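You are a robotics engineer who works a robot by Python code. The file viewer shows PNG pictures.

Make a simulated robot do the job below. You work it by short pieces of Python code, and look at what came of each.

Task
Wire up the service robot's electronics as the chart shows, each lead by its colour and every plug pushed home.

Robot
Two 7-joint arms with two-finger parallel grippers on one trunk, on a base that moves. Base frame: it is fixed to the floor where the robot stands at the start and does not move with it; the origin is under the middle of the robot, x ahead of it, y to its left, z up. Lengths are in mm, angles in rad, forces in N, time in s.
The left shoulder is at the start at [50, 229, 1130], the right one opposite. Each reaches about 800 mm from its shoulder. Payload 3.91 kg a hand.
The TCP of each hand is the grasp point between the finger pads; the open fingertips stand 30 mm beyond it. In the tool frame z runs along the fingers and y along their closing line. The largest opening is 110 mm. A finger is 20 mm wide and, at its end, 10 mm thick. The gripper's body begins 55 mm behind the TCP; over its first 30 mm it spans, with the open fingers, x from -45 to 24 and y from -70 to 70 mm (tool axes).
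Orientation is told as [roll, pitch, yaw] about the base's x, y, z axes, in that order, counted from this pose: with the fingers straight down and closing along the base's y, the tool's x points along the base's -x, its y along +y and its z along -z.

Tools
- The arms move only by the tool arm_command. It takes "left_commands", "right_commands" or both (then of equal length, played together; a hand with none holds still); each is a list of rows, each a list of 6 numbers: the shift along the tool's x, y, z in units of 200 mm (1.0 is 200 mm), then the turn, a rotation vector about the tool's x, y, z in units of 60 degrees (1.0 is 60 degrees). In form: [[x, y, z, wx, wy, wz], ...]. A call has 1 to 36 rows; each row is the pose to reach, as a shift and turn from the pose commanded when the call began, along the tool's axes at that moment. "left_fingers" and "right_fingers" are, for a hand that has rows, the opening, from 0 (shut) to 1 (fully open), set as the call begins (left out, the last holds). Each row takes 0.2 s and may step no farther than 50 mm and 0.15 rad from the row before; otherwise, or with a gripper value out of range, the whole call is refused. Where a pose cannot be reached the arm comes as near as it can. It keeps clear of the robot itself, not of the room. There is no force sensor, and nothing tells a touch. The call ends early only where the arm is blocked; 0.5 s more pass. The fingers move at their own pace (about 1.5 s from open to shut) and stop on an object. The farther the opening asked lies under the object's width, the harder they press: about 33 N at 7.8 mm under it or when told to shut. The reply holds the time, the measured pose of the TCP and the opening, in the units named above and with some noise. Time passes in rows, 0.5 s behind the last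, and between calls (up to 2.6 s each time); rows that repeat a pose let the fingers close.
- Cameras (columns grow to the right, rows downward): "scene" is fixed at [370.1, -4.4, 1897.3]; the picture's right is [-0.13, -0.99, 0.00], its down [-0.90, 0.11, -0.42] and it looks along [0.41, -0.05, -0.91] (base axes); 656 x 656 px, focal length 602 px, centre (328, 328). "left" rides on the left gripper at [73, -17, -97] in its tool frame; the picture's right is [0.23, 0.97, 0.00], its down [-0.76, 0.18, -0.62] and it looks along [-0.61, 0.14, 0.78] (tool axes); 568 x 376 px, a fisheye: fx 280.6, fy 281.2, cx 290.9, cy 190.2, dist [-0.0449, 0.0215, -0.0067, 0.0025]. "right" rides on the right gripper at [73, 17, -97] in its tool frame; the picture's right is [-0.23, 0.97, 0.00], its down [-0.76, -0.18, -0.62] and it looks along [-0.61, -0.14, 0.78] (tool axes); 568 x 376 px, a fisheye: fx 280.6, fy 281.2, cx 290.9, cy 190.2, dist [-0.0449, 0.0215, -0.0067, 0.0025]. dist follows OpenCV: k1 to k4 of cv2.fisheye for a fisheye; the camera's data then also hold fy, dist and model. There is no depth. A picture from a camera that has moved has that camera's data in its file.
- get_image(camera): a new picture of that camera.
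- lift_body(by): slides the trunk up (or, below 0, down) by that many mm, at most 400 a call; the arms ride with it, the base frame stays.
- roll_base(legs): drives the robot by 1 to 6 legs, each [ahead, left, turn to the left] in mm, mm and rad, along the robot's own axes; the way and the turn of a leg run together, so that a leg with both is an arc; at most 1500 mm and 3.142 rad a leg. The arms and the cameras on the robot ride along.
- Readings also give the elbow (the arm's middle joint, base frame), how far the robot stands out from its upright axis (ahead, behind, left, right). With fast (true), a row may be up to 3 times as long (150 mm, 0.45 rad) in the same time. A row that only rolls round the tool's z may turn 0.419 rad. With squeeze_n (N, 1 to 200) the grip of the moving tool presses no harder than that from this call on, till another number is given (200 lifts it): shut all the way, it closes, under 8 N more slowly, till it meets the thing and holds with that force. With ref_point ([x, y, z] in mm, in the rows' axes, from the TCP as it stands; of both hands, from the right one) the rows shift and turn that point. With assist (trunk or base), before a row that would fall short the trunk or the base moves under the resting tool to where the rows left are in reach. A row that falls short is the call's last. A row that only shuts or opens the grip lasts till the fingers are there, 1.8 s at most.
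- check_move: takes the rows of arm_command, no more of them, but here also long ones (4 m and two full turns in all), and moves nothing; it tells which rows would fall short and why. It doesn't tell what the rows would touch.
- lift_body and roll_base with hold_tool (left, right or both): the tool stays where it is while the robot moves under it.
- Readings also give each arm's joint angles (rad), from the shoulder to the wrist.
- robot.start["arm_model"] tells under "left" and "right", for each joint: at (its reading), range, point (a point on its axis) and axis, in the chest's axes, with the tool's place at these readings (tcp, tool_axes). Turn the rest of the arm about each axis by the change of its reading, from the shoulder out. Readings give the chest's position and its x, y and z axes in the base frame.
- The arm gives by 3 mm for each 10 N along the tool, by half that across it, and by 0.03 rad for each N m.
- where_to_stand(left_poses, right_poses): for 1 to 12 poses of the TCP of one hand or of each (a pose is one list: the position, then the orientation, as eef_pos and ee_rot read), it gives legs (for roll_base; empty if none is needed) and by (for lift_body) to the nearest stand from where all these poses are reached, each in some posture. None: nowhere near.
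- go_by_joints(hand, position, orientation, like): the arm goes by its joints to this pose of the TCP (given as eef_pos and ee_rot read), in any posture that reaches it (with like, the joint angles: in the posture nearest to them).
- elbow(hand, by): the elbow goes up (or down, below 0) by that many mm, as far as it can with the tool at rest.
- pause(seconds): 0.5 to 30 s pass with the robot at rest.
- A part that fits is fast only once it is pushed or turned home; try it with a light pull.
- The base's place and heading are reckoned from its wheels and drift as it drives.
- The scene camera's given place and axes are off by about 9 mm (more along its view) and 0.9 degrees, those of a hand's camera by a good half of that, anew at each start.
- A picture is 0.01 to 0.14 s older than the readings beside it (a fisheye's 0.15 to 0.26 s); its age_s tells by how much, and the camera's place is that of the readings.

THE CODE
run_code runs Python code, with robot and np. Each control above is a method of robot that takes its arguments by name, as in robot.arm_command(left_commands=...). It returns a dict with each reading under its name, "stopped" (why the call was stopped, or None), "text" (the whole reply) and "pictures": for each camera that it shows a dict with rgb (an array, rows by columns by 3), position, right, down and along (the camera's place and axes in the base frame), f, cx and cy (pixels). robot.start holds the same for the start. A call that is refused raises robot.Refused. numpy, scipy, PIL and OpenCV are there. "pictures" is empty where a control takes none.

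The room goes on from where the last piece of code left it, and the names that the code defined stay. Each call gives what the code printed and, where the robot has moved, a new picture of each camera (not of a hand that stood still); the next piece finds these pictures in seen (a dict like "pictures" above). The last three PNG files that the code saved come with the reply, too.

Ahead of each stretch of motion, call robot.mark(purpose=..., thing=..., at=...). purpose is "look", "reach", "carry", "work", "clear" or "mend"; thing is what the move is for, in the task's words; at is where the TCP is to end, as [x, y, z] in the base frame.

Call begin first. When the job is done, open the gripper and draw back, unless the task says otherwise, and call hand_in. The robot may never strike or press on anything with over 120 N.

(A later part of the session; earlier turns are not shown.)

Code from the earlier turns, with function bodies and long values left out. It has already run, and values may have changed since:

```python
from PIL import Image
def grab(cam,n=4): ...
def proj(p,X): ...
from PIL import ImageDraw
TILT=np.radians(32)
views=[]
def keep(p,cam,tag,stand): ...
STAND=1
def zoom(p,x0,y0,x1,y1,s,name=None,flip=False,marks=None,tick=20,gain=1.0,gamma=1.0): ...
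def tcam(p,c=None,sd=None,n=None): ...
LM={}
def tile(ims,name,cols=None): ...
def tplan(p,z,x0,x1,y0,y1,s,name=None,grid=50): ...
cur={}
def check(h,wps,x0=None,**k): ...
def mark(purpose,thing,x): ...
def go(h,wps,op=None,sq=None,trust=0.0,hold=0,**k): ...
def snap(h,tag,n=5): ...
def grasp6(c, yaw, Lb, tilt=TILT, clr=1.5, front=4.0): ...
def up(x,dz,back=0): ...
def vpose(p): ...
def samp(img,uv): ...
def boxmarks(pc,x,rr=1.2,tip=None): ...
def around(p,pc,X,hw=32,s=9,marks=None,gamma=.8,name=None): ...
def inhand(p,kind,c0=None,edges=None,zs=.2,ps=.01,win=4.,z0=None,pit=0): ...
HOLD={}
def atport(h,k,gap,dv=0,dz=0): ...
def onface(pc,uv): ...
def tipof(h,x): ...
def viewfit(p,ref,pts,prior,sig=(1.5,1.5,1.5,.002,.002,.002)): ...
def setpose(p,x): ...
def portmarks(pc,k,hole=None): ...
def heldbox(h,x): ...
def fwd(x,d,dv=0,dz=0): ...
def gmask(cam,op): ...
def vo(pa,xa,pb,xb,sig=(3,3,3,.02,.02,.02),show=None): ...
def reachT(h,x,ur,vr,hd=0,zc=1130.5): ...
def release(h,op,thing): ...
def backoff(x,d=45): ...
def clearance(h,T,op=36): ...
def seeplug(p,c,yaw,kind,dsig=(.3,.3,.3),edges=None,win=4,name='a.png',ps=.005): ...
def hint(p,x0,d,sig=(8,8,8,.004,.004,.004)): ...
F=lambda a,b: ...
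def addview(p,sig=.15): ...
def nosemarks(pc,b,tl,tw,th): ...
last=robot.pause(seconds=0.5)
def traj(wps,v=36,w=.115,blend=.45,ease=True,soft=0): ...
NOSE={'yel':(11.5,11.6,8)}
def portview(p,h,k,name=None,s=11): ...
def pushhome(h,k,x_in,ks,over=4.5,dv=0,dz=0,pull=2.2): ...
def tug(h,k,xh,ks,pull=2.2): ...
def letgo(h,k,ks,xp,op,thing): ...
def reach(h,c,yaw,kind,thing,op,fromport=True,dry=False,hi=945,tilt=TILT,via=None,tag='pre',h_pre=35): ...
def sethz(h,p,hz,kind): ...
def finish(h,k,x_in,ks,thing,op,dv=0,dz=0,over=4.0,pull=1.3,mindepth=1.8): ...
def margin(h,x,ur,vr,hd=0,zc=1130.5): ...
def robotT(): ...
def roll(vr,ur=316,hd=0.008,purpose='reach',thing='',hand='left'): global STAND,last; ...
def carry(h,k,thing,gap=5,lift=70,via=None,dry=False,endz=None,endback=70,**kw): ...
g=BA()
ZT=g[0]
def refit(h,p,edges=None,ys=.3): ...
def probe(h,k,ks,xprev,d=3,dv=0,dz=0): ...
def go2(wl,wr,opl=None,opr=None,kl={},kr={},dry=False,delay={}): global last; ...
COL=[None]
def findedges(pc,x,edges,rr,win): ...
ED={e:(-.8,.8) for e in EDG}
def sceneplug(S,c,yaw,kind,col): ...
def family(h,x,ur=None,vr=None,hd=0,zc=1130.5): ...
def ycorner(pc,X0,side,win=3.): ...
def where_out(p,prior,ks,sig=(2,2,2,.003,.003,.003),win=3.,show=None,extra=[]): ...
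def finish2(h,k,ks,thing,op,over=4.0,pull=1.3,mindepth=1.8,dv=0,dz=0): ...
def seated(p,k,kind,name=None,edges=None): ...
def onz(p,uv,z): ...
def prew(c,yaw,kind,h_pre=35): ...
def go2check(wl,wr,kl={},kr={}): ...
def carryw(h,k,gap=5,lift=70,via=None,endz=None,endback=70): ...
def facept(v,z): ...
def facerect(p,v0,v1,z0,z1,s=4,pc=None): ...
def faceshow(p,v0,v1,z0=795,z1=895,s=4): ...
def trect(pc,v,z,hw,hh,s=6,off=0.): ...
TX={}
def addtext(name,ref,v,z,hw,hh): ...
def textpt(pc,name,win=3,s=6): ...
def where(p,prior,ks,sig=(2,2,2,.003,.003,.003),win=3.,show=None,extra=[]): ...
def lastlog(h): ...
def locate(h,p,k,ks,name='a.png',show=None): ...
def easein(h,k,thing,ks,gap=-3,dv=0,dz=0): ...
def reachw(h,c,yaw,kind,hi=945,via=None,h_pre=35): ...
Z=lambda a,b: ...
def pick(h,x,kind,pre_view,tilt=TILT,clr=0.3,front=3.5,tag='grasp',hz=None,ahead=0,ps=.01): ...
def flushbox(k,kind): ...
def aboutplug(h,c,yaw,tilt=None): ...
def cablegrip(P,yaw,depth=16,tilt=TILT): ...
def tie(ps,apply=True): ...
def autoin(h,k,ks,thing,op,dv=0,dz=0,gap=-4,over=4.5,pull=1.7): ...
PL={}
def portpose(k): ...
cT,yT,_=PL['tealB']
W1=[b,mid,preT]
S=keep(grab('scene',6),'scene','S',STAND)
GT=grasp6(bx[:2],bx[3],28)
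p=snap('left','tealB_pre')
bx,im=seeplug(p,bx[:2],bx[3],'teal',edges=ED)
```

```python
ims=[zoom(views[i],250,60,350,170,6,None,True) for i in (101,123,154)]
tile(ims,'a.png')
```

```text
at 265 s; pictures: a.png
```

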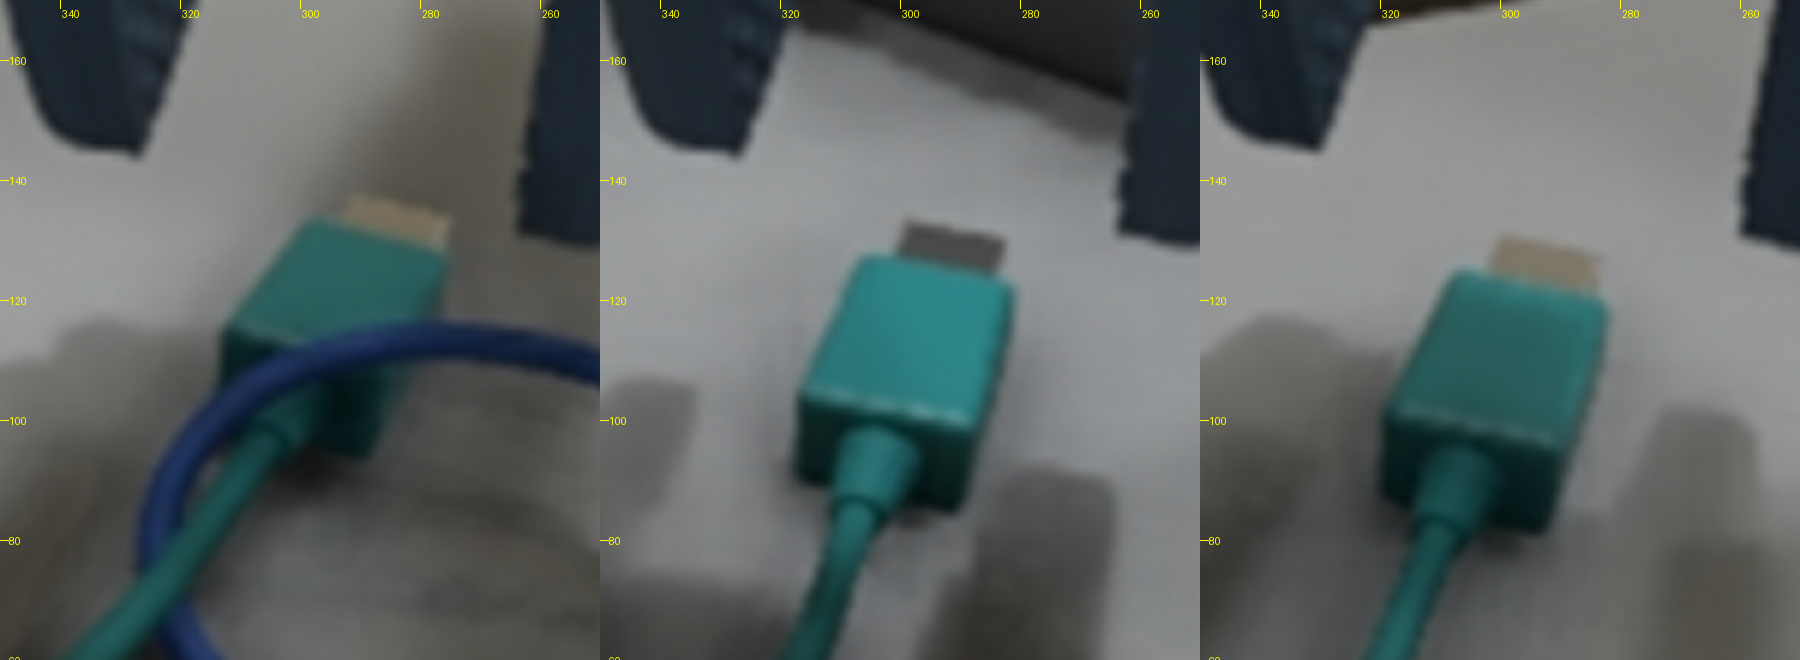

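```python
print(vpose(p),cur['left'])
pg,im=pick('left',bx,'teal',p,tag='tealB_grasp',hz=31.6,front=3.8); im.save('a.png')
```

```text
[589.37653383  66.45955876 865.72100582   2.33463468   0.55493485   0.00010938] [587.51716952  65.95959052 867.9          2.33504361   0.55800022  -0.00084832]
left 5 rows; stopped None | at [583.5  68.  831.4] [2.345 0.571 0.002] | err [-1. -1.  2.] [-0.001  0.012  0.002] | w 36.0 | q [1.674, 0.182, -2.131, 1.918, -1.206, 1.41, 0.771] t 266.0
left 1 rows; stopped None | at [584.   67.  830.4] [2.344 0.565 0.   ] | err [-0.4 -2.   1. ] [-0.002  0.006  0.   ] | w 16.9 | q [1.676, 0.182, -2.129, 1.92, -1.21, 1.407, 0.775] t 266.8
z readings over table [33.1 32.1 32.3] aim 31.0
box [571.9   81.06 804.33] [2.346 0.001 0.   ] [27.98 18.04 12.  ] | res ft:-0.1 ft:0.2 rt:-0.0 rt:0.2 lt:-0.0 lt:0.8 rl:-0.7 rl:-0.8 rR:-0.2 rR:-0.1
in tool [-1.05  0.53 30.93] axis [-0.846  0.     0.534] pitch to tool 32.25
height used 31.6
at 267 s; pictures: scene, left, a.png
```

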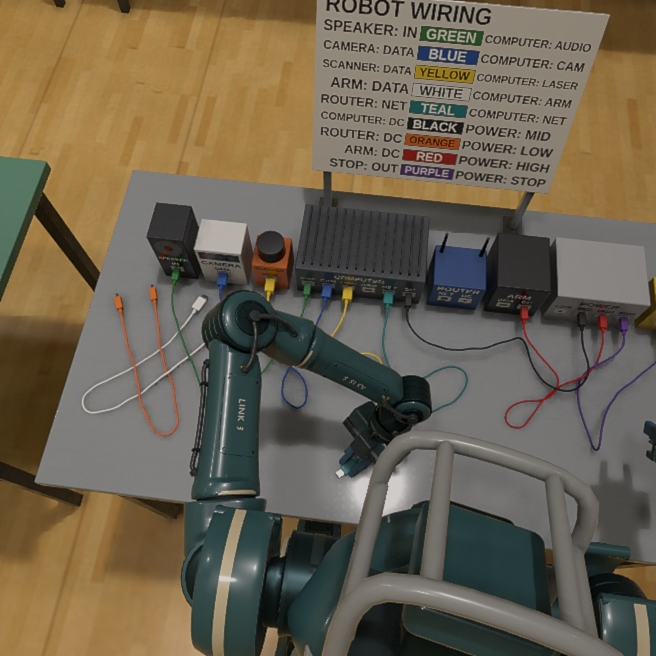

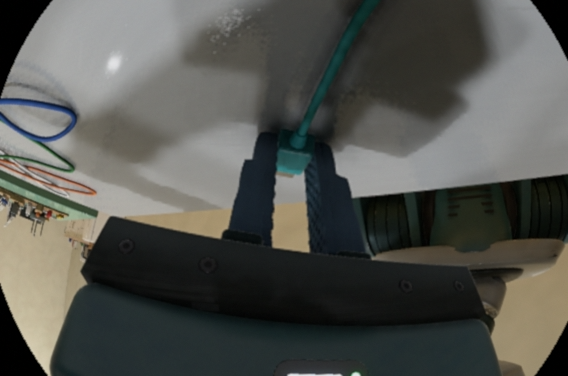

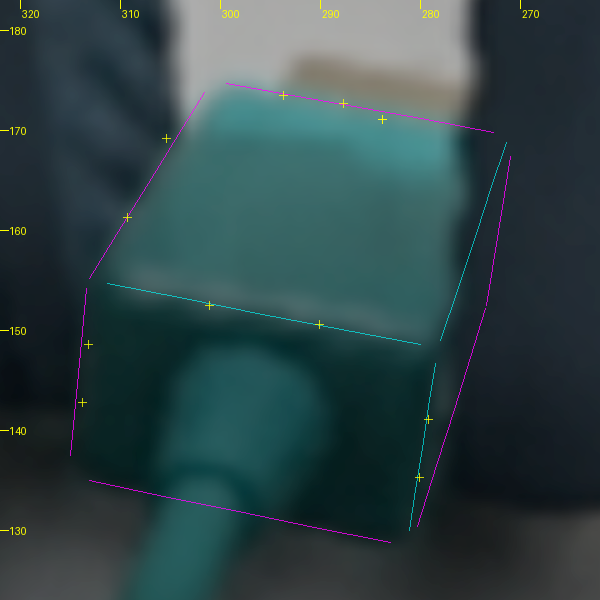

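```python
HOLD['left']['c'][1]=.6
print({k:v[:4] for k,v in TX.items()})
ims=[]
for i,(va,vb) in [(135,(170,-260)),(95,(0,-430)),(125,(220,-210))]:
    pc=tcam(views[i]); s=4
    vs=np.arange(va,vb,-1/s); zs=np.arange(890,815,-1/s); VV,ZZ=np.meshgrid(vs,zs)
    X=np.c_[g[2]+g[3]*VV.ravel(),VV.ravel(),ZZ.ravel()]
    I=samp(views[i]['rgb'],proj(pc,X)).reshape(*VV.shape,3)
    im=Image.fromarray(np.clip(I*1.3,0,255).astype(np.uint8)); d=ImageDraw.Draw(im)
    for v in range(int(va//20*20),int(vb),-20): d.text(((va-v)*s,0),str(v),fill=(255,255,0)); d.line([((va-v)*s,10),((va-v)*s,18)],fill=(255,255,0))
    ims.append(im)
tile(ims,'a.png',1)
```

```text
{'scanD': (276.6, 856.5, 17, 6), 'scanS': (276.6, 876, 30, 5.5), 'camDA': (379.5, 856.5, 7, 6), 'camDA8': (379.5, 856.5, 7, 6), 'spkIN': (466.6, 856.5, 10, 7), 'audio': (201.8, 856.5, 17, 6), 'high': (-374.6, 856.5, 15, 6), 'stopT': (-414.7, 856.5, 15, 6), 'outT': (-489.9, 856.5, 13, 6), 'lowT': (-294.4, 856.5, 14, 6), 'midT': (-334.5, 856.5, 12, 6)}
at 267 s; pictures: a.png
```

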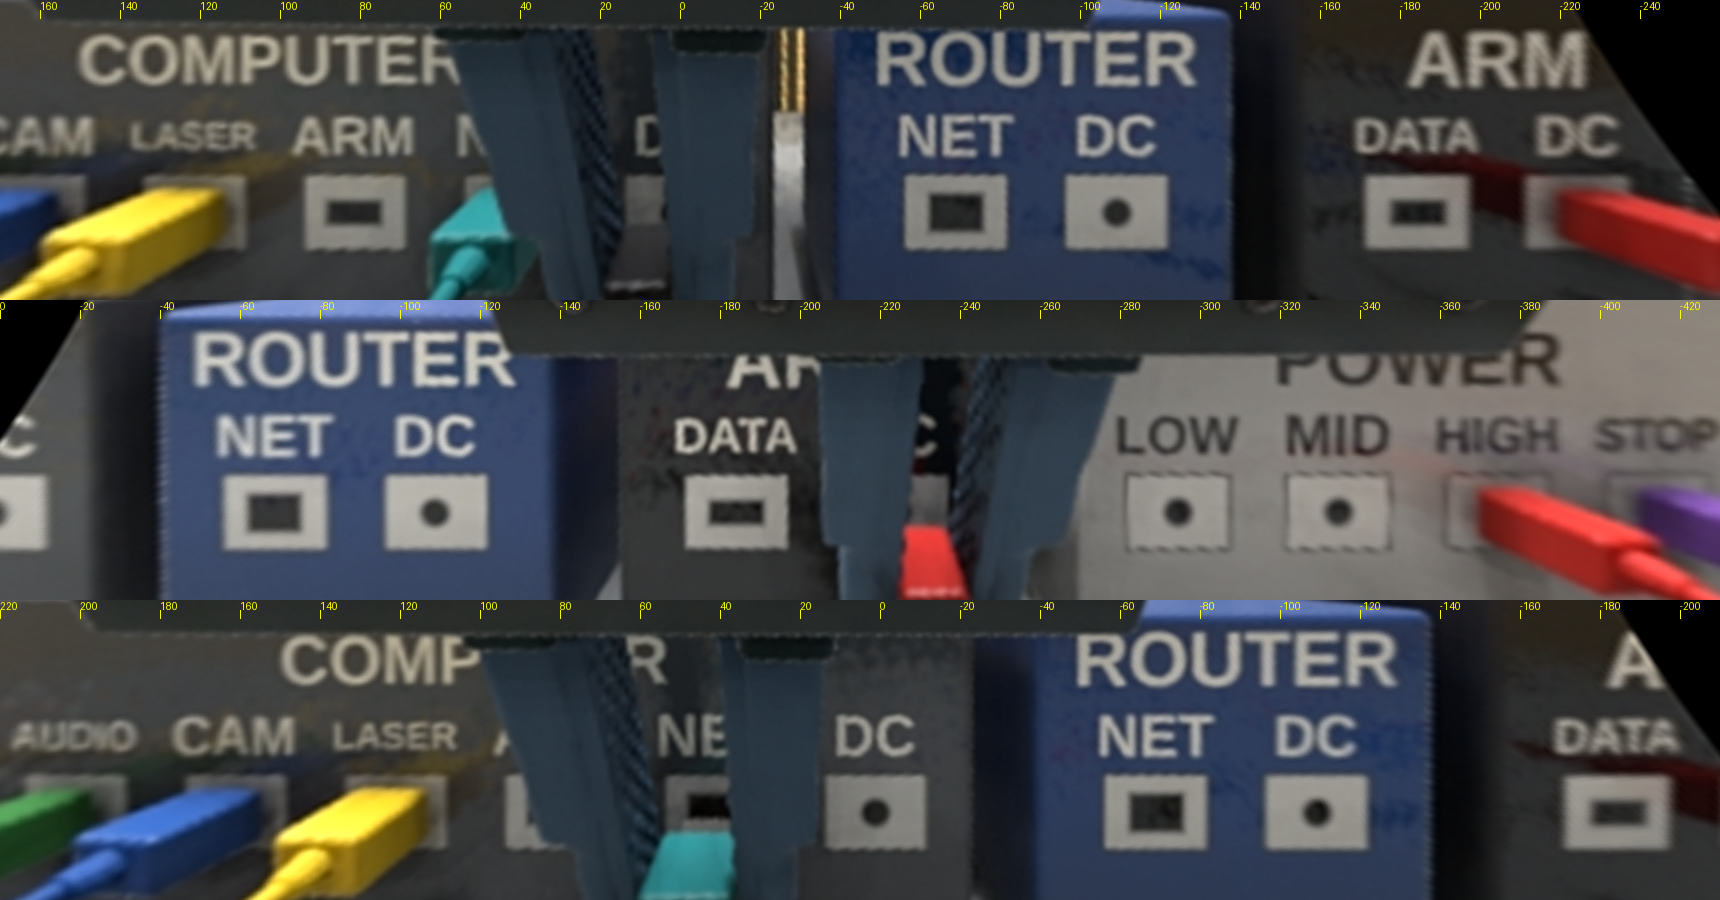

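```python
for nm,i,k,hw in [('rnetT',135,'rnet',15),('rdcT',135,'rdc',11),('carmT',135,'carm',16),('laserT',125,'laser',16),('ccamT',125,'ccam',16),('cdcT',125,'cdc',11),('adataT',95,'adata',16),('adcT',135,'adc',11),('rdcT2',95,'rdc',11),('rnetT2',95,'rnet',15)]:
    addtext(nm,views[i],LM['P_'+k][1],856.5,hw,6)
print([ (i,v['tag']) for i,v in enumerate(views) if v['cam']!='scene' and v['tag'].endswith(('_port','_free'))])
via=[aboutplug('left',[690,70,ZT+95],np.radians(70))]
carry('left','rnet','second teal plug to ROUTER NET',via=via,dry=True,endz=45,endback=80)
```

```text
[(17, 'scan_port'), (26, 'scan_free'), (29, 'laser_port'), (33, 'laser_free'), (36, 'audio_port'), (40, 'audio_free'), (46, 'high_port'), (51, 'high_free'), (56, 'ccam_port'), (61, 'ccam_free'), (67, 'stop_port'), (71, 'stop_free'), (75, 'out_port'), (79, 'out_free'), (84, 'cam_port'), (91, 'cam_free'), (95, 'adc_port'), (100, 'adc_free'), (103, 'cnet_port'), (121, 'cam_free'), (129, 'cnet_free'), (135, 'cdc_port'), (139, 'cdc_free'), (144, 'mid_port'), (150, 'mid_free')]
28 rows: every row is in reach
to faces [217 223 227 229 224 216 208 201 195 191 187 183 180 171 159 147 135 123 111  97  76  55  38  29  25  24  24  24] | body over table 62 | tips [13 38 60 70 75 78 80 83 85 86 87 87 87 86 85 84 83 81 77 72 58 40 34 34 34 34 34 34]
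at 267 s; pictures: scene
```

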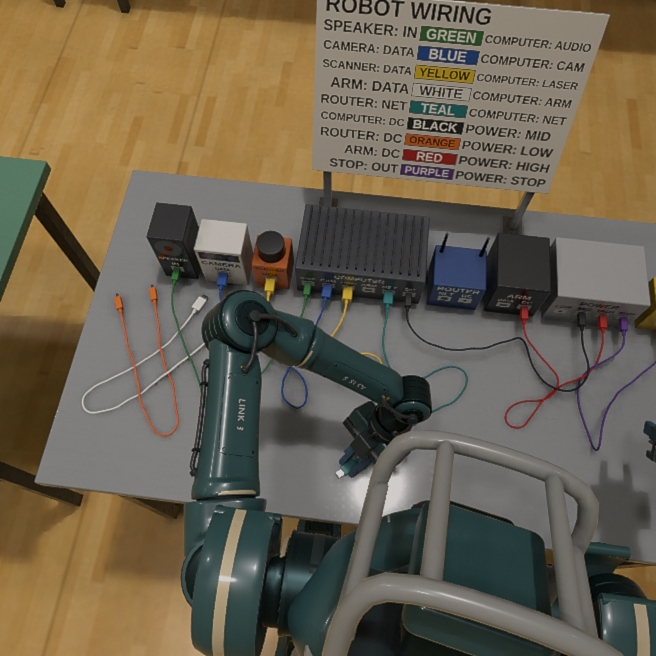

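```python
p=carry('left','rnet','second teal plug to ROUTER NET',via=via,endz=45,endback=80,gap=7)
KS=['carm','adata','rdc','#cdcT','#carmT']
x=locate('left',p,'rnet',KS)
```

```text
left 28 rows; stopped None | at [869.3 -71.5 861.8] [0.011 0.558 0.003] | err [-1.4 -1.7 -0.9] [ 0.004 -0.005  0.003] | w 16.8 | q [1.703, -0.045, -2.096, 1.356, -1.941, 1.033, -1.515] t 272.6
rnet_port [868.79 -69.82 858.75] [0.01   0.5582 0.0038] d [ 0.2   2.14 -1.85] cdcT[0.95] e-0.1,-0.1 carmT[0.98] e0.1,0.1 carm(24.8x18.4) e-0.0,0.0 adata(25.8x18.3) e-0.1,0.0 rdc(25.3x18.5) e0.1,-0.0
rnet_port [868.79 -69.81 858.74] [0.0099 0.5584 0.0038] d [-0.01  0.   -0.01] cdcT[0.95] e-0.2,-0.1 carmT[0.98] e0.1,0.1 carm(24.8x18.4) e-0.0,0.0 adata(25.8x18.3) e-0.1,0.0 rdc(25.3x18.5) e0.1,-0.0
tip-port [-8.99  0.16 -4.14]
at 273 s; pictures: scene, left, a.png
```

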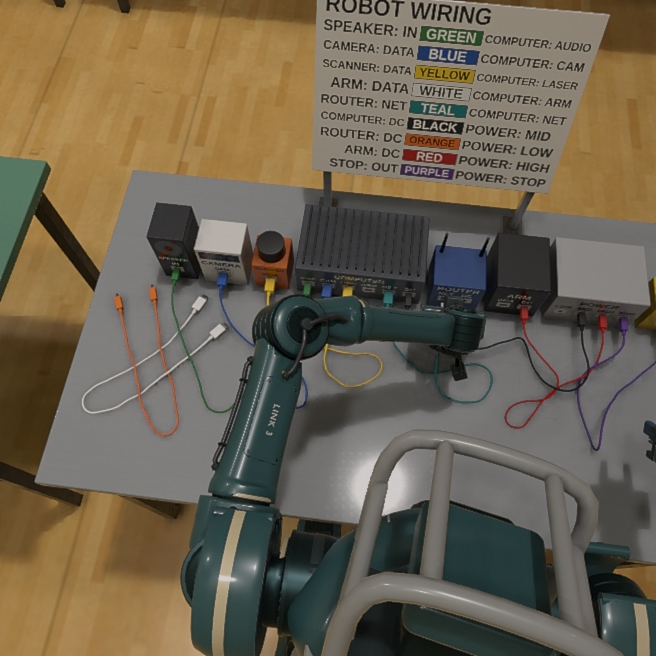

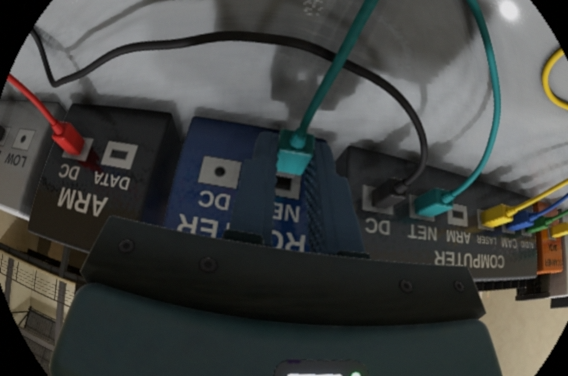

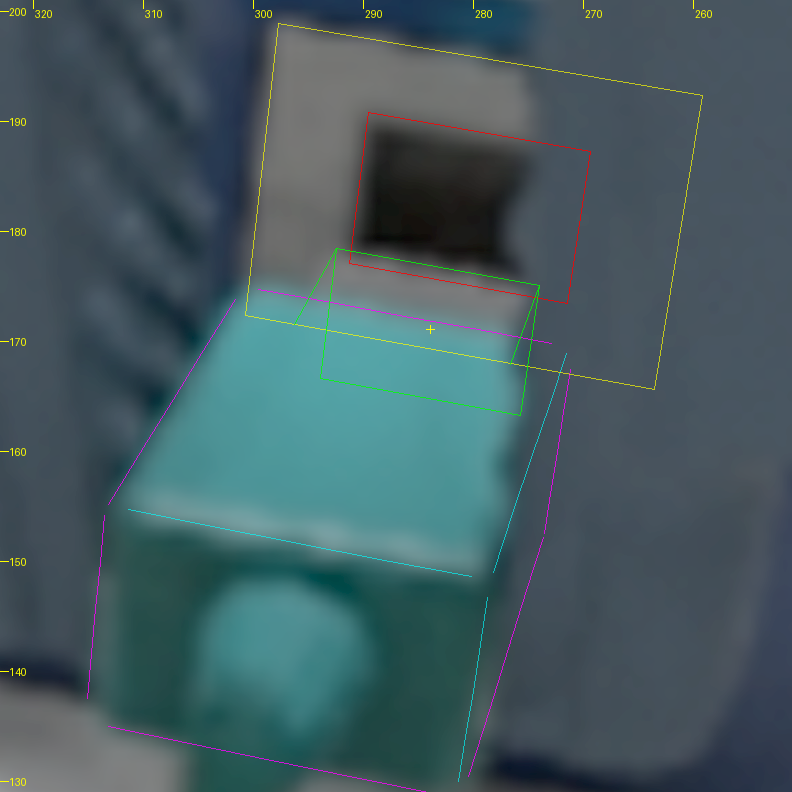

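```python
KS=['carm','adata','#cdcT','#carmT','#adataT']
ok,xi=autoin('left','rnet',KS,'second teal plug in ROUTER NET',30)
print(ok)
```

```text
left 8 rows; stopped None | at [881.  -70.6 865.3] [0.001 0.557 0.003] | err [-0.7 -0.9  2.6] [-0.006 -0.006  0.003] | w 16.8 | q [1.696, -0.045, -2.087, 1.306, -1.916, 1.019, -1.58] t 274.3
rnet_in [881.05 -69.6  863.13] [0.003  0.5562 0.004 ] d [-0.26  0.58 -0.87] cdcT[0.95] e-0.0,-0.0 carmT[0.98] e0.0,0.0 adataT[0.98] e0.2,0.0 carm(25.1x18.2) e-0.0,0.0 adata(25.7x18.3) e-0.1,-0.0
tip-port [3.21 0.08 0.16] off aim [-0.621  0.119  0.44  -0.004 -0.007  0.004]
left 6 rows; stopped None | at [890.5 -71.1 864.9] [0.001 0.549 0.003] | err [-3.7 -1.4  2.3] [-0.006 -0.014  0.003] | w 16.8 | q [1.682, -0.054, -2.08, 1.251, -1.892, 1.011, -1.63] t 275.9
rnet_home [890.49 -69.95 863.12] [0.0041 0.5567 0.0042] d [ 0.83 -0.29  0.43] cdcT[0.96] e-0.0,-0.1 carmT[0.98] e-0.0,-0.0 adataT[0.98] e0.3,0.1 carm(25.1x18.6) e0.0,0.1 adata(25.7x18.2) e-0.1,-0.1
HOME tip-port [12.67 -0.22  0.17] held back [ 3.675  0.282 -0.505  0.003  0.006 -0.004]
left 4 rows; stopped None | at [890.1 -71.1 864.5] [0.001 0.562 0.005] | err [ 1.4 -1.4  1.9] [-0.006 -0.001  0.005] | w 16.8 | q [1.688, -0.054, -2.087, 1.267, -1.911, 1.011, -1.604] t 277.2
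rnet_pull [890.4  -69.89 863.07] [0.0042 0.5567 0.0044] d [-0.09  0.05 -0.05] cdcT[0.96] e0.0,-0.1 carmT[0.98] e0.1,-0.0 adataT[0.98] e0.2,0.0 carm(25.1x18.6) e-0.0,0.1 adata(25.7x18.3) e-0.1,0.0
PULL tip-port [12.58 -0.15  0.11] moved [-0.09  0.06 -0.05] cmd-actual [-1.609  0.189 -0.454  0.003  0.006 -0.004]
left 1 rows; stopped None | at [889.  -73.2 865.8] [-0.     0.562  0.003] | err [ 0.3 -3.5  3.2] [-0.007 -0.001  0.003] | w 29.7 | q [1.688, -0.054, -2.086, 1.271, -1.913, 1.011, -1.602] t 277.8
rnet_free [889.14 -70.22 863.22] [0.0039 0.5616 0.0038] d [ 0.35 -0.52  0.61] cdcT[0.95] e0.0,-0.1 carmT[0.98] e0.1,-0.0 adataT[0.99] e0.2,0.0 carm(25.1x18.5) e-0.0,0.1 adata(25.7x18.3) e-0.1,-0.0
sprang [-1.259 -0.329  0.16  -0.     0.005 -0.001]
True
at 278 s; pictures: scene, left, a.png
```

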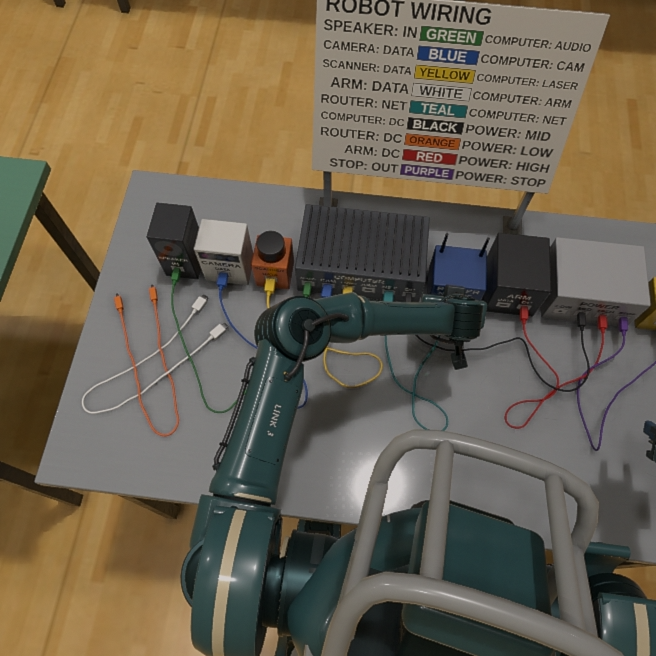

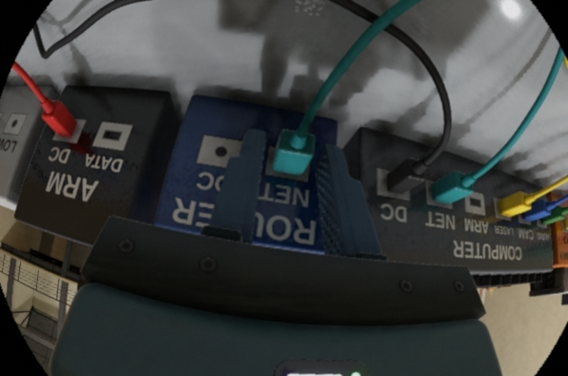

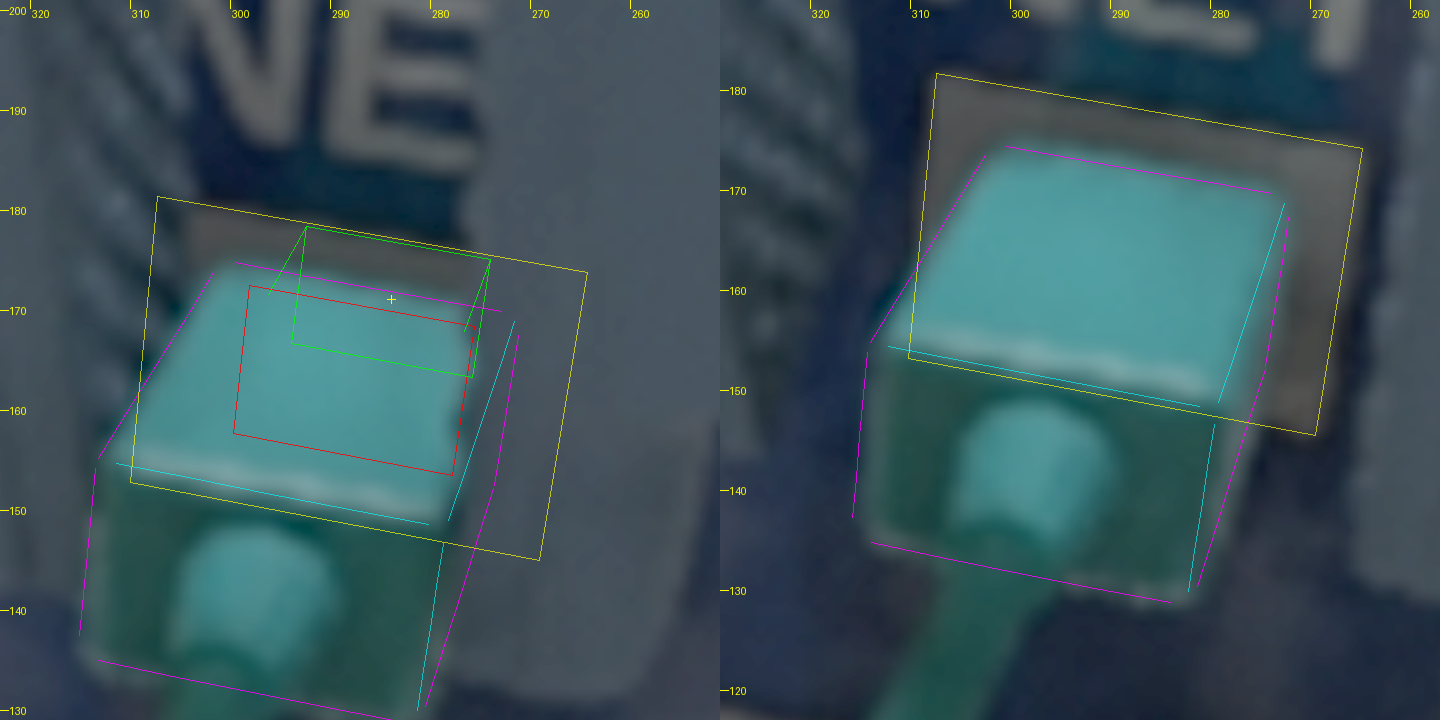

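```python
cO,yO,_=PL['oA']
GO,WO=reachw('left',cO,yO,'dc',hi=950)
check('left',WO,soft=3); clearance('left',traj([cur['left']]+WO,soft=3),30)
print(GO)
u0,v0,h0=robotT()
for x in [(760,500,1100,.3,.8),(750,470,1300,.2,1.2),(750,460,1470,.1,1.45),(680,100,1470,-.5,1.45),(620,-200,1450,-.9,1.45),(620,-300,1430,-1.,1.45),(640,-280,1430,-.6,1.45),(630,-50,1180,-.4,1.0)]:
    print(x,margin('left',np.r_[x,0],u0,v0))
for c in [(570,-270),(600,-200),(570,-150),(620,-300)]:
    print(c,[(y,margin('right',grasp6(c,np.radians(y),28),u0,v0)) for y in(-190,-160,-130,-100,-70,-40)])
print(last['text'][-900:])
```

```text
25 rows: every row is in reach
to faces [16 30 42 48 52 53 54 55 56 57 58 60 61 62 63 64 66 67 67 67 56 55 55 55 55] | body over table 86 | tips [ 45  65  83  93 100 104 107 110 112 113 114 113 112 109 106 102  97  91  80  65  48  38  37  37  36]
[826.91746075 570.4705013  830.55126772   0.47234732   0.55850536   0.        ]
(760, 500, 1100, 0.3, 0.8) 0.4(375)
(750, 470, 1300, 0.2, 1.2) 0.3(387)
(750, 460, 1470, 0.1, 1.45) 0.1(471)
(680, 100, 1470, -0.5, 1.45) 0.4(390)
(620, -200, 1450, -0.9, 1.45) 0.4(451)
(620, -300, 1430, -1.0, 1.45) 0.2(499)
(640, -280, 1430, -0.6, 1.45) 0.1(513)
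(630, -50, 1180, -0.4, 1.0) 0.1(273)
(570, -270) [(-190, '0.4(345)'), (-160, '0.4(339)'), (-130, '0.3(314)'), (-100, '0.1(276)'), (-70, '  x(229)'), (-40, '  x(186)')]
(600, -200) [(-190, '0.4(372)'), (-160, '0.4(376)'), (-130, '0.4(361)'), (-100, '0.3(329)'), (-70, '0.2(283)'), (-40, '  x(233)')]
(570, -150) [(-190, '0.4(352)'), (-160, '0.4(365)'), (-130, '0.4(359)'), (-100, '0.4(335)'), (-70, '0.2(296)'), (-40, '0.1(248)')]
(620, -300) [(-190, '0.4(396)'), (-160, '0.4(385)'), (-130, '0.4(355)'), (-100, '0.3(310)'), (-70, '0.1(259)'), (-40, '  x(215)')]
time_s: 277.8
left_eef_pos: [848.6, -290.3, 865.8]
left_ee_rot: [0.004, -0.562, -0.253]
left_gripper_width: 29.7
left_joint angles: [1.688, -0.054, -2.086, 1.271, -1.913, 1.011, -1.602]
left_elbow: [706.2, 6.9, 1149.6]
right_eef_pos: [538.3, -549.5, 990.3]
right_ee_rot: [-0.008, -0.553, -0.245]
right_gripper_width: 28.2
right_joint angles: [2.236, 1.932, -1.997, 2.47, -1.854, 1.408, -2.573]
right_elbow: [165.6, -601.6, 1061.6]
left joints allow a turn about the tool's z of: [1.396, -5.061]
trunk travel left (down, up): [-345.0, 158.0]
robot x, y, heading: [308.7, -97.8, -0.25]
stands out: [593.0, 295.0, 295.0, 592.0]
chest position: [309.9, -96.9, 1125.2]
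chest axes: [[0.9693, -0.2458, -0.0001], [0.2458, 0.9693, 0.0], [0.0001, 0.0, 1.0]]
at 278 s; pictures: scene
```

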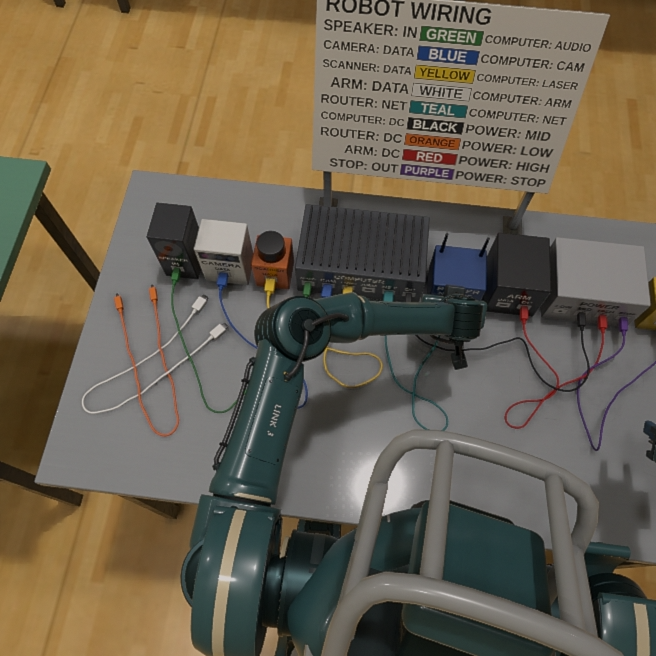

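```python
mark('reach','first orange plug',GO)
go('left',WO,op=30,soft=3)
p=snap('left','oA_pre'); print(vpose(p))
try: x=where(p,vpose(p),['#spkIN','#camDA'],sig=(3,3,2,.004,.004,.004))
except Exception as e: print(e)
COL[0]='or'
bx,im=seeplug(p,cO,yO,'dc',edges=ED,name=None,win=6); bx,im=seeplug(p,bx[:2],bx[3],'dc',edges=ED,name=None); bx,im=seeplug(p,bx[:2],bx[3],'dc',edges=ED); im.save('a.png')
zoom(p,0,0,568,290,2.7,'c.png',True)
```

```text
left 25 rows; stopped None | at [820.4 565.  865.4] [ 0.473  0.561 -0.006] | err [ 0.7 -1.8 -0.2] [ 0.001  0.003 -0.006] | w 29.7 | q [1.765, 1.368, -2.135, 1.435, -1.862, 0.74, -2.405] t 282.9
[820.28399885 566.00803809 863.78266687   0.47165013   0.55836559  -0.00741987]
oA_pre [820.02 566.06 863.31] [ 0.4716  0.5583 -0.0072] d [-0.26  0.05 -0.47] spkIN[0.89] e0.0,-0.0 camDA[0.13] e0.6,0.8
box [840.82 576.56 804.35] [0.455 0.002 0.002] [28.2  12.46 11.94] | res ft:-0.6 ft:0.1 rt:0.4 rt:0.3 rb:0.2 rb:-0.2 lt:0.2 lt:-0.0 Rt:-1.1 Rt:-1.5 Rb:0.9 Rb:1.3 rl:-0.7 rl:0.1 rR:0.2 rR:-0.3 fR:0.0 fR:-0.3
box [840.81 576.55 804.34] [0.455 0.002 0.001] [28.19 12.46 11.95] | res ft:-0.7 ft:0.1 rt:0.4 rt:0.3 rb:0.2 rb:-0.2 lt:0.3 lt:-0.0 Rt:-1.1 Rt:-1.4 Rb:0.9 Rb:1.3 rl:-0.7 rl:0.1 rR:0.2 rR:-0.3 fR:0.0 fR:-0.3
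box [840.81 576.55 804.34] [0.455 0.002 0.001] [28.19 12.46 11.94] | res ft:-0.7 ft:0.2 rt:0.4 rt:0.3 rb:0.2 rb:-0.2 lt:0.3 lt:-0.0 Rt:-1.1 Rt:-1.4 Rb:0.9 Rb:1.3 rl:-0.7 rl:0.1 rR:0.2 rR:-0.3 fR:0.0 fR:-0.3
at 283 s; pictures: scene, left, a.png, c.png
```

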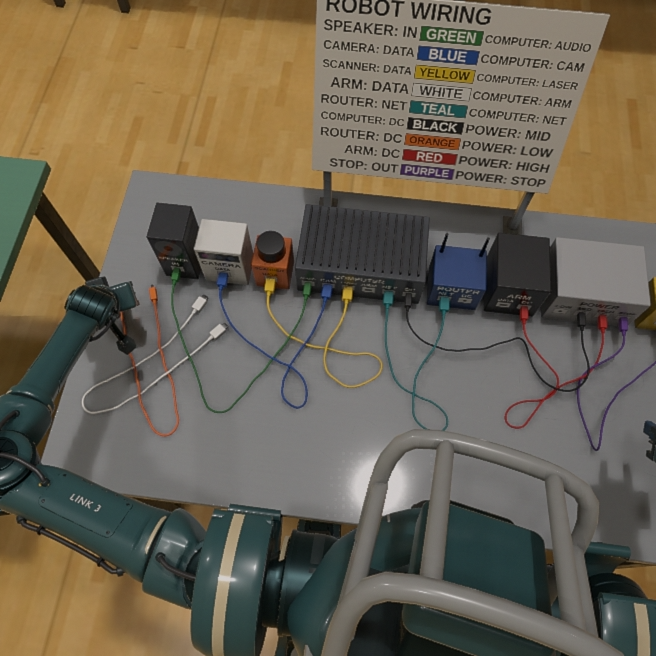

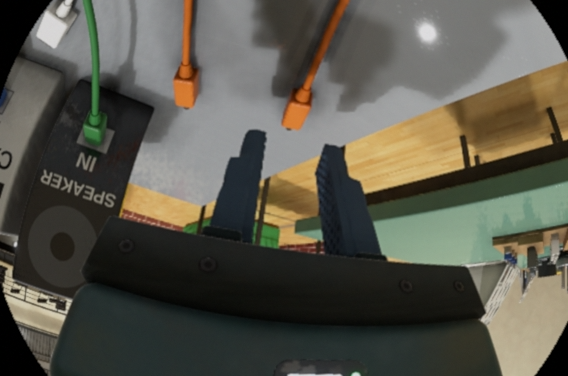

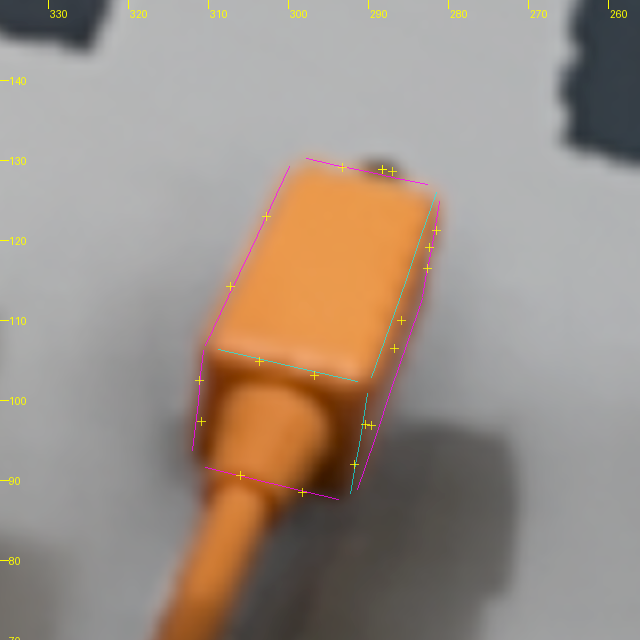

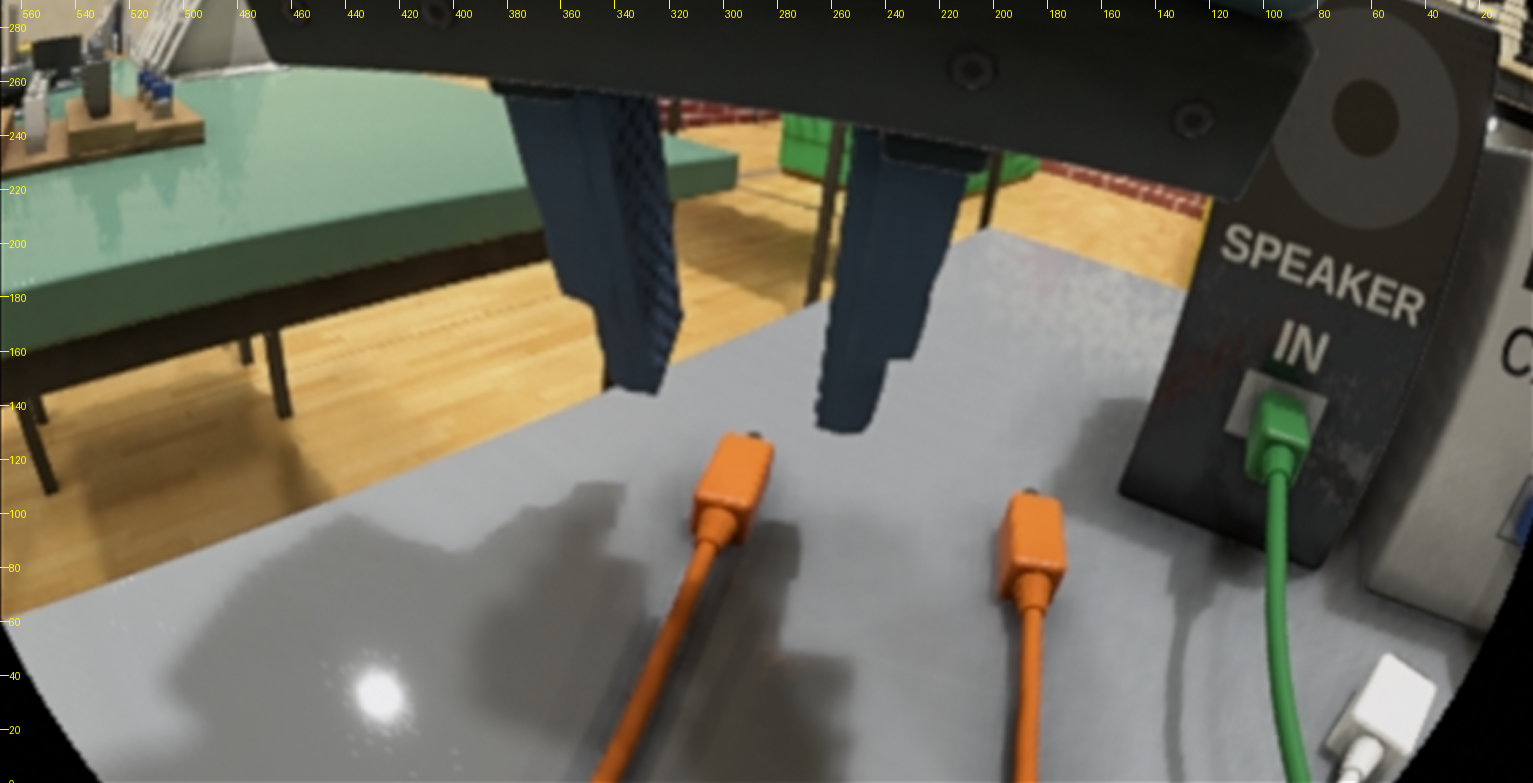

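```python
pg,im=pick('left',bx,'dc',p,tag='oA_grasp',hz=31.6,front=3.8); im.save('a.png')
S=keep(grab('scene',6),'scene','S',STAND)
tplan(S,ZT+4,560,930,300,640,3,'b.png',50)
```

```text
left 5 rows; stopped None | at [830.3 571.8 831.3] [0.453 0.563 0.001] | err [2.2 1.4 1.9] [-0.002  0.004  0.001] | w 29.7 | q [1.663, 1.297, -2.152, 1.333, -1.827, 0.623, -2.421] t 284.1
left 1 rows; stopped None | at [830.4 571.8 831.5] [0.455 0.556 0.003] | err [2.3 1.5 2.1] [-0.    -0.003  0.003] | w 11.8 | q [1.663, 1.293, -2.15, 1.328, -1.815, 0.632, -2.431] t 284.9
z readings over table [33.  33.2 32.4] aim 31.0
box [840.18 576.28 804.32] [ 0.455 -0.013  0.003] [27.97 13.96 12.  ] | res ft:-0.0 ft:0.1 rt:-0.6 rt:-0.7 lt:-0.1 lt:-0.0 rl:0.3 rl:0.1 rR:-0.3 rR:-1.0
in tool [ 2.04 -0.05 28.86] axis [-0.843 -0.     0.539] pitch to tool 32.59
height used 31.6
at 285 s; pictures: scene, left, a.png, b.png
```

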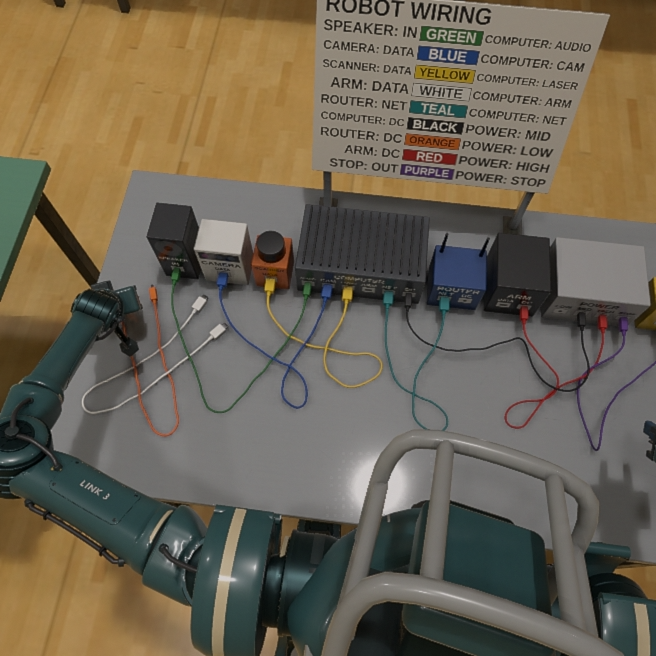

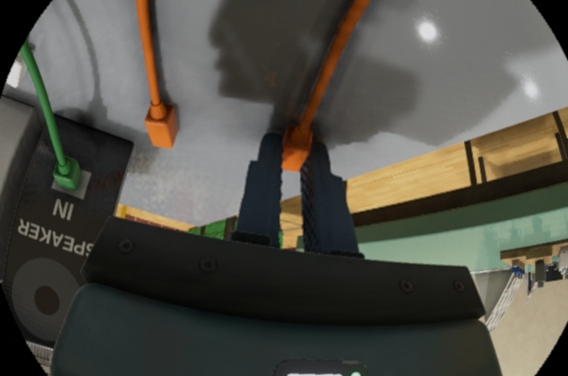

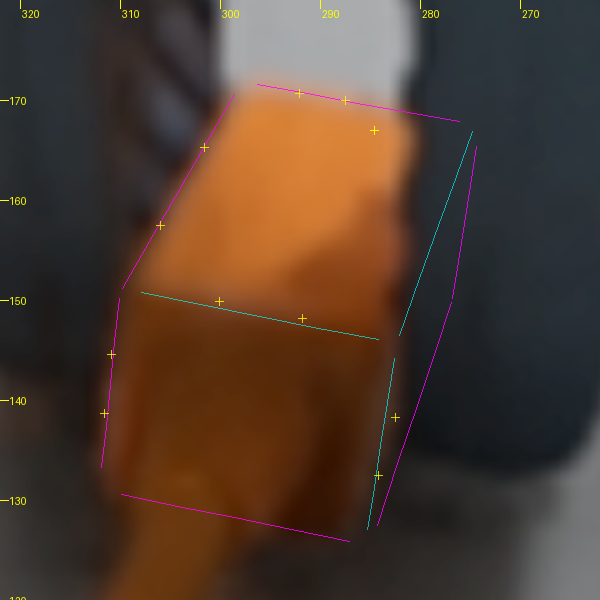

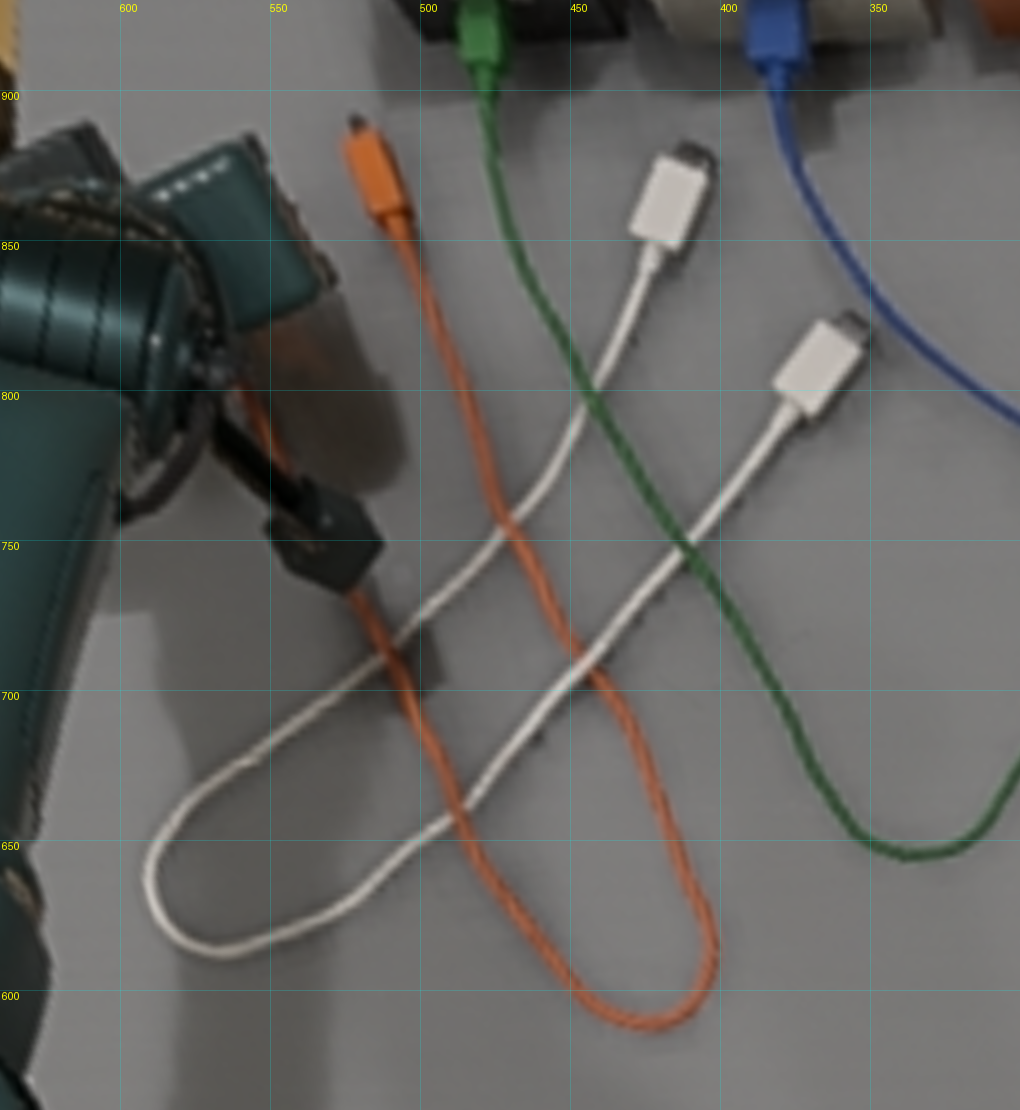

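```python
HOLD['left']['c'][1]=.3
u0,v0,h0=robotT()
for yaw in (-.2,.1,.4,.7):
    print(yaw,[(t,margin('left',np.array([735,460,1470,yaw,t,0]),u0,v0,zc=1125)) for t in (1.2,1.4,1.57,1.75)])
WL=[np.array(a+[0.]) for a in ([805,550,940,.45,.6],[765,505,1100,.42,.85],[742,470,1300,.35,1.25],[735,460,1475,.3,1.55])]
check('left',WL,v=32)
WX=[np.array(a+[0.]) for a in ([680,150,1480,-.4,1.55],[620,-220,1470,-1.0,1.55])]
check('left',WL+WX,v=50)
```

```text
-0.2 [(1.2, '  x(538)'), (1.4, '  x(508)'), (1.57, '  x(484)'), (1.75, '  x(461)')]
0.1 [(1.2, '0.1(511)'), (1.4, '0.1(477)'), (1.57, '0.2(451)'), (1.75, '0.3(427)')]
0.4 [(1.2, '0.3(495)'), (1.4, '0.4(459)'), (1.57, '0.4(431)'), (1.75, '0.4(407)')]
0.7 [(1.2, '0.2(492)'), (1.4, '0.3(456)'), (1.57, '0.4(428)'), (1.75, '0.2(403)')]
23 rows: every row is in reach
29 rows: every row is in reach
at 285 s; pictures: scene
```

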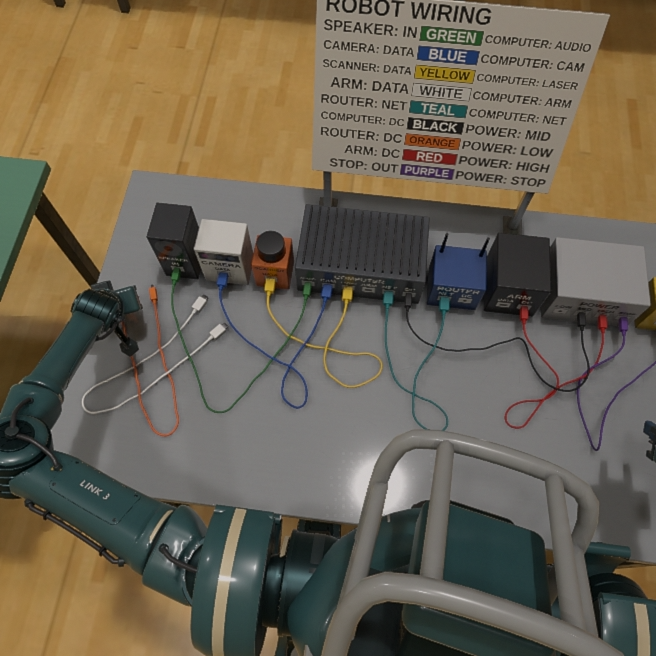

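```python
WL=[np.array(a+[0.]) for a in ([805,550,940,.45,.6],[765,505,1100,.43,.82],[742,470,1300,.4,1.15],[737,460,1475,.35,1.4])]
mark('carry','first orange plug to ROUTER DC, drawing its lead out from under the white one',atport('left','rdc',-9.5))
go('left',WL,v=28,trust=1)
S=keep(grab('scene',4),'scene','S',STAND)
tplan(S,ZT+4,500,930,200,660,2.4,'b.png',50)
pr=snap('right','r_hang')
```

```text
left 26 rows; stopped None | at [ 738.6  457.3 1476.7] [0.351 1.402 0.006] | err [ 1.6 -2.7  1.7] [0.001 0.002 0.006] | w 11.8 | q [2.525, 1.145, -1.365, 1.525, -2.061, 1.506, -2.663] t 290.7
at 294 s; pictures: scene, left, b.png
```

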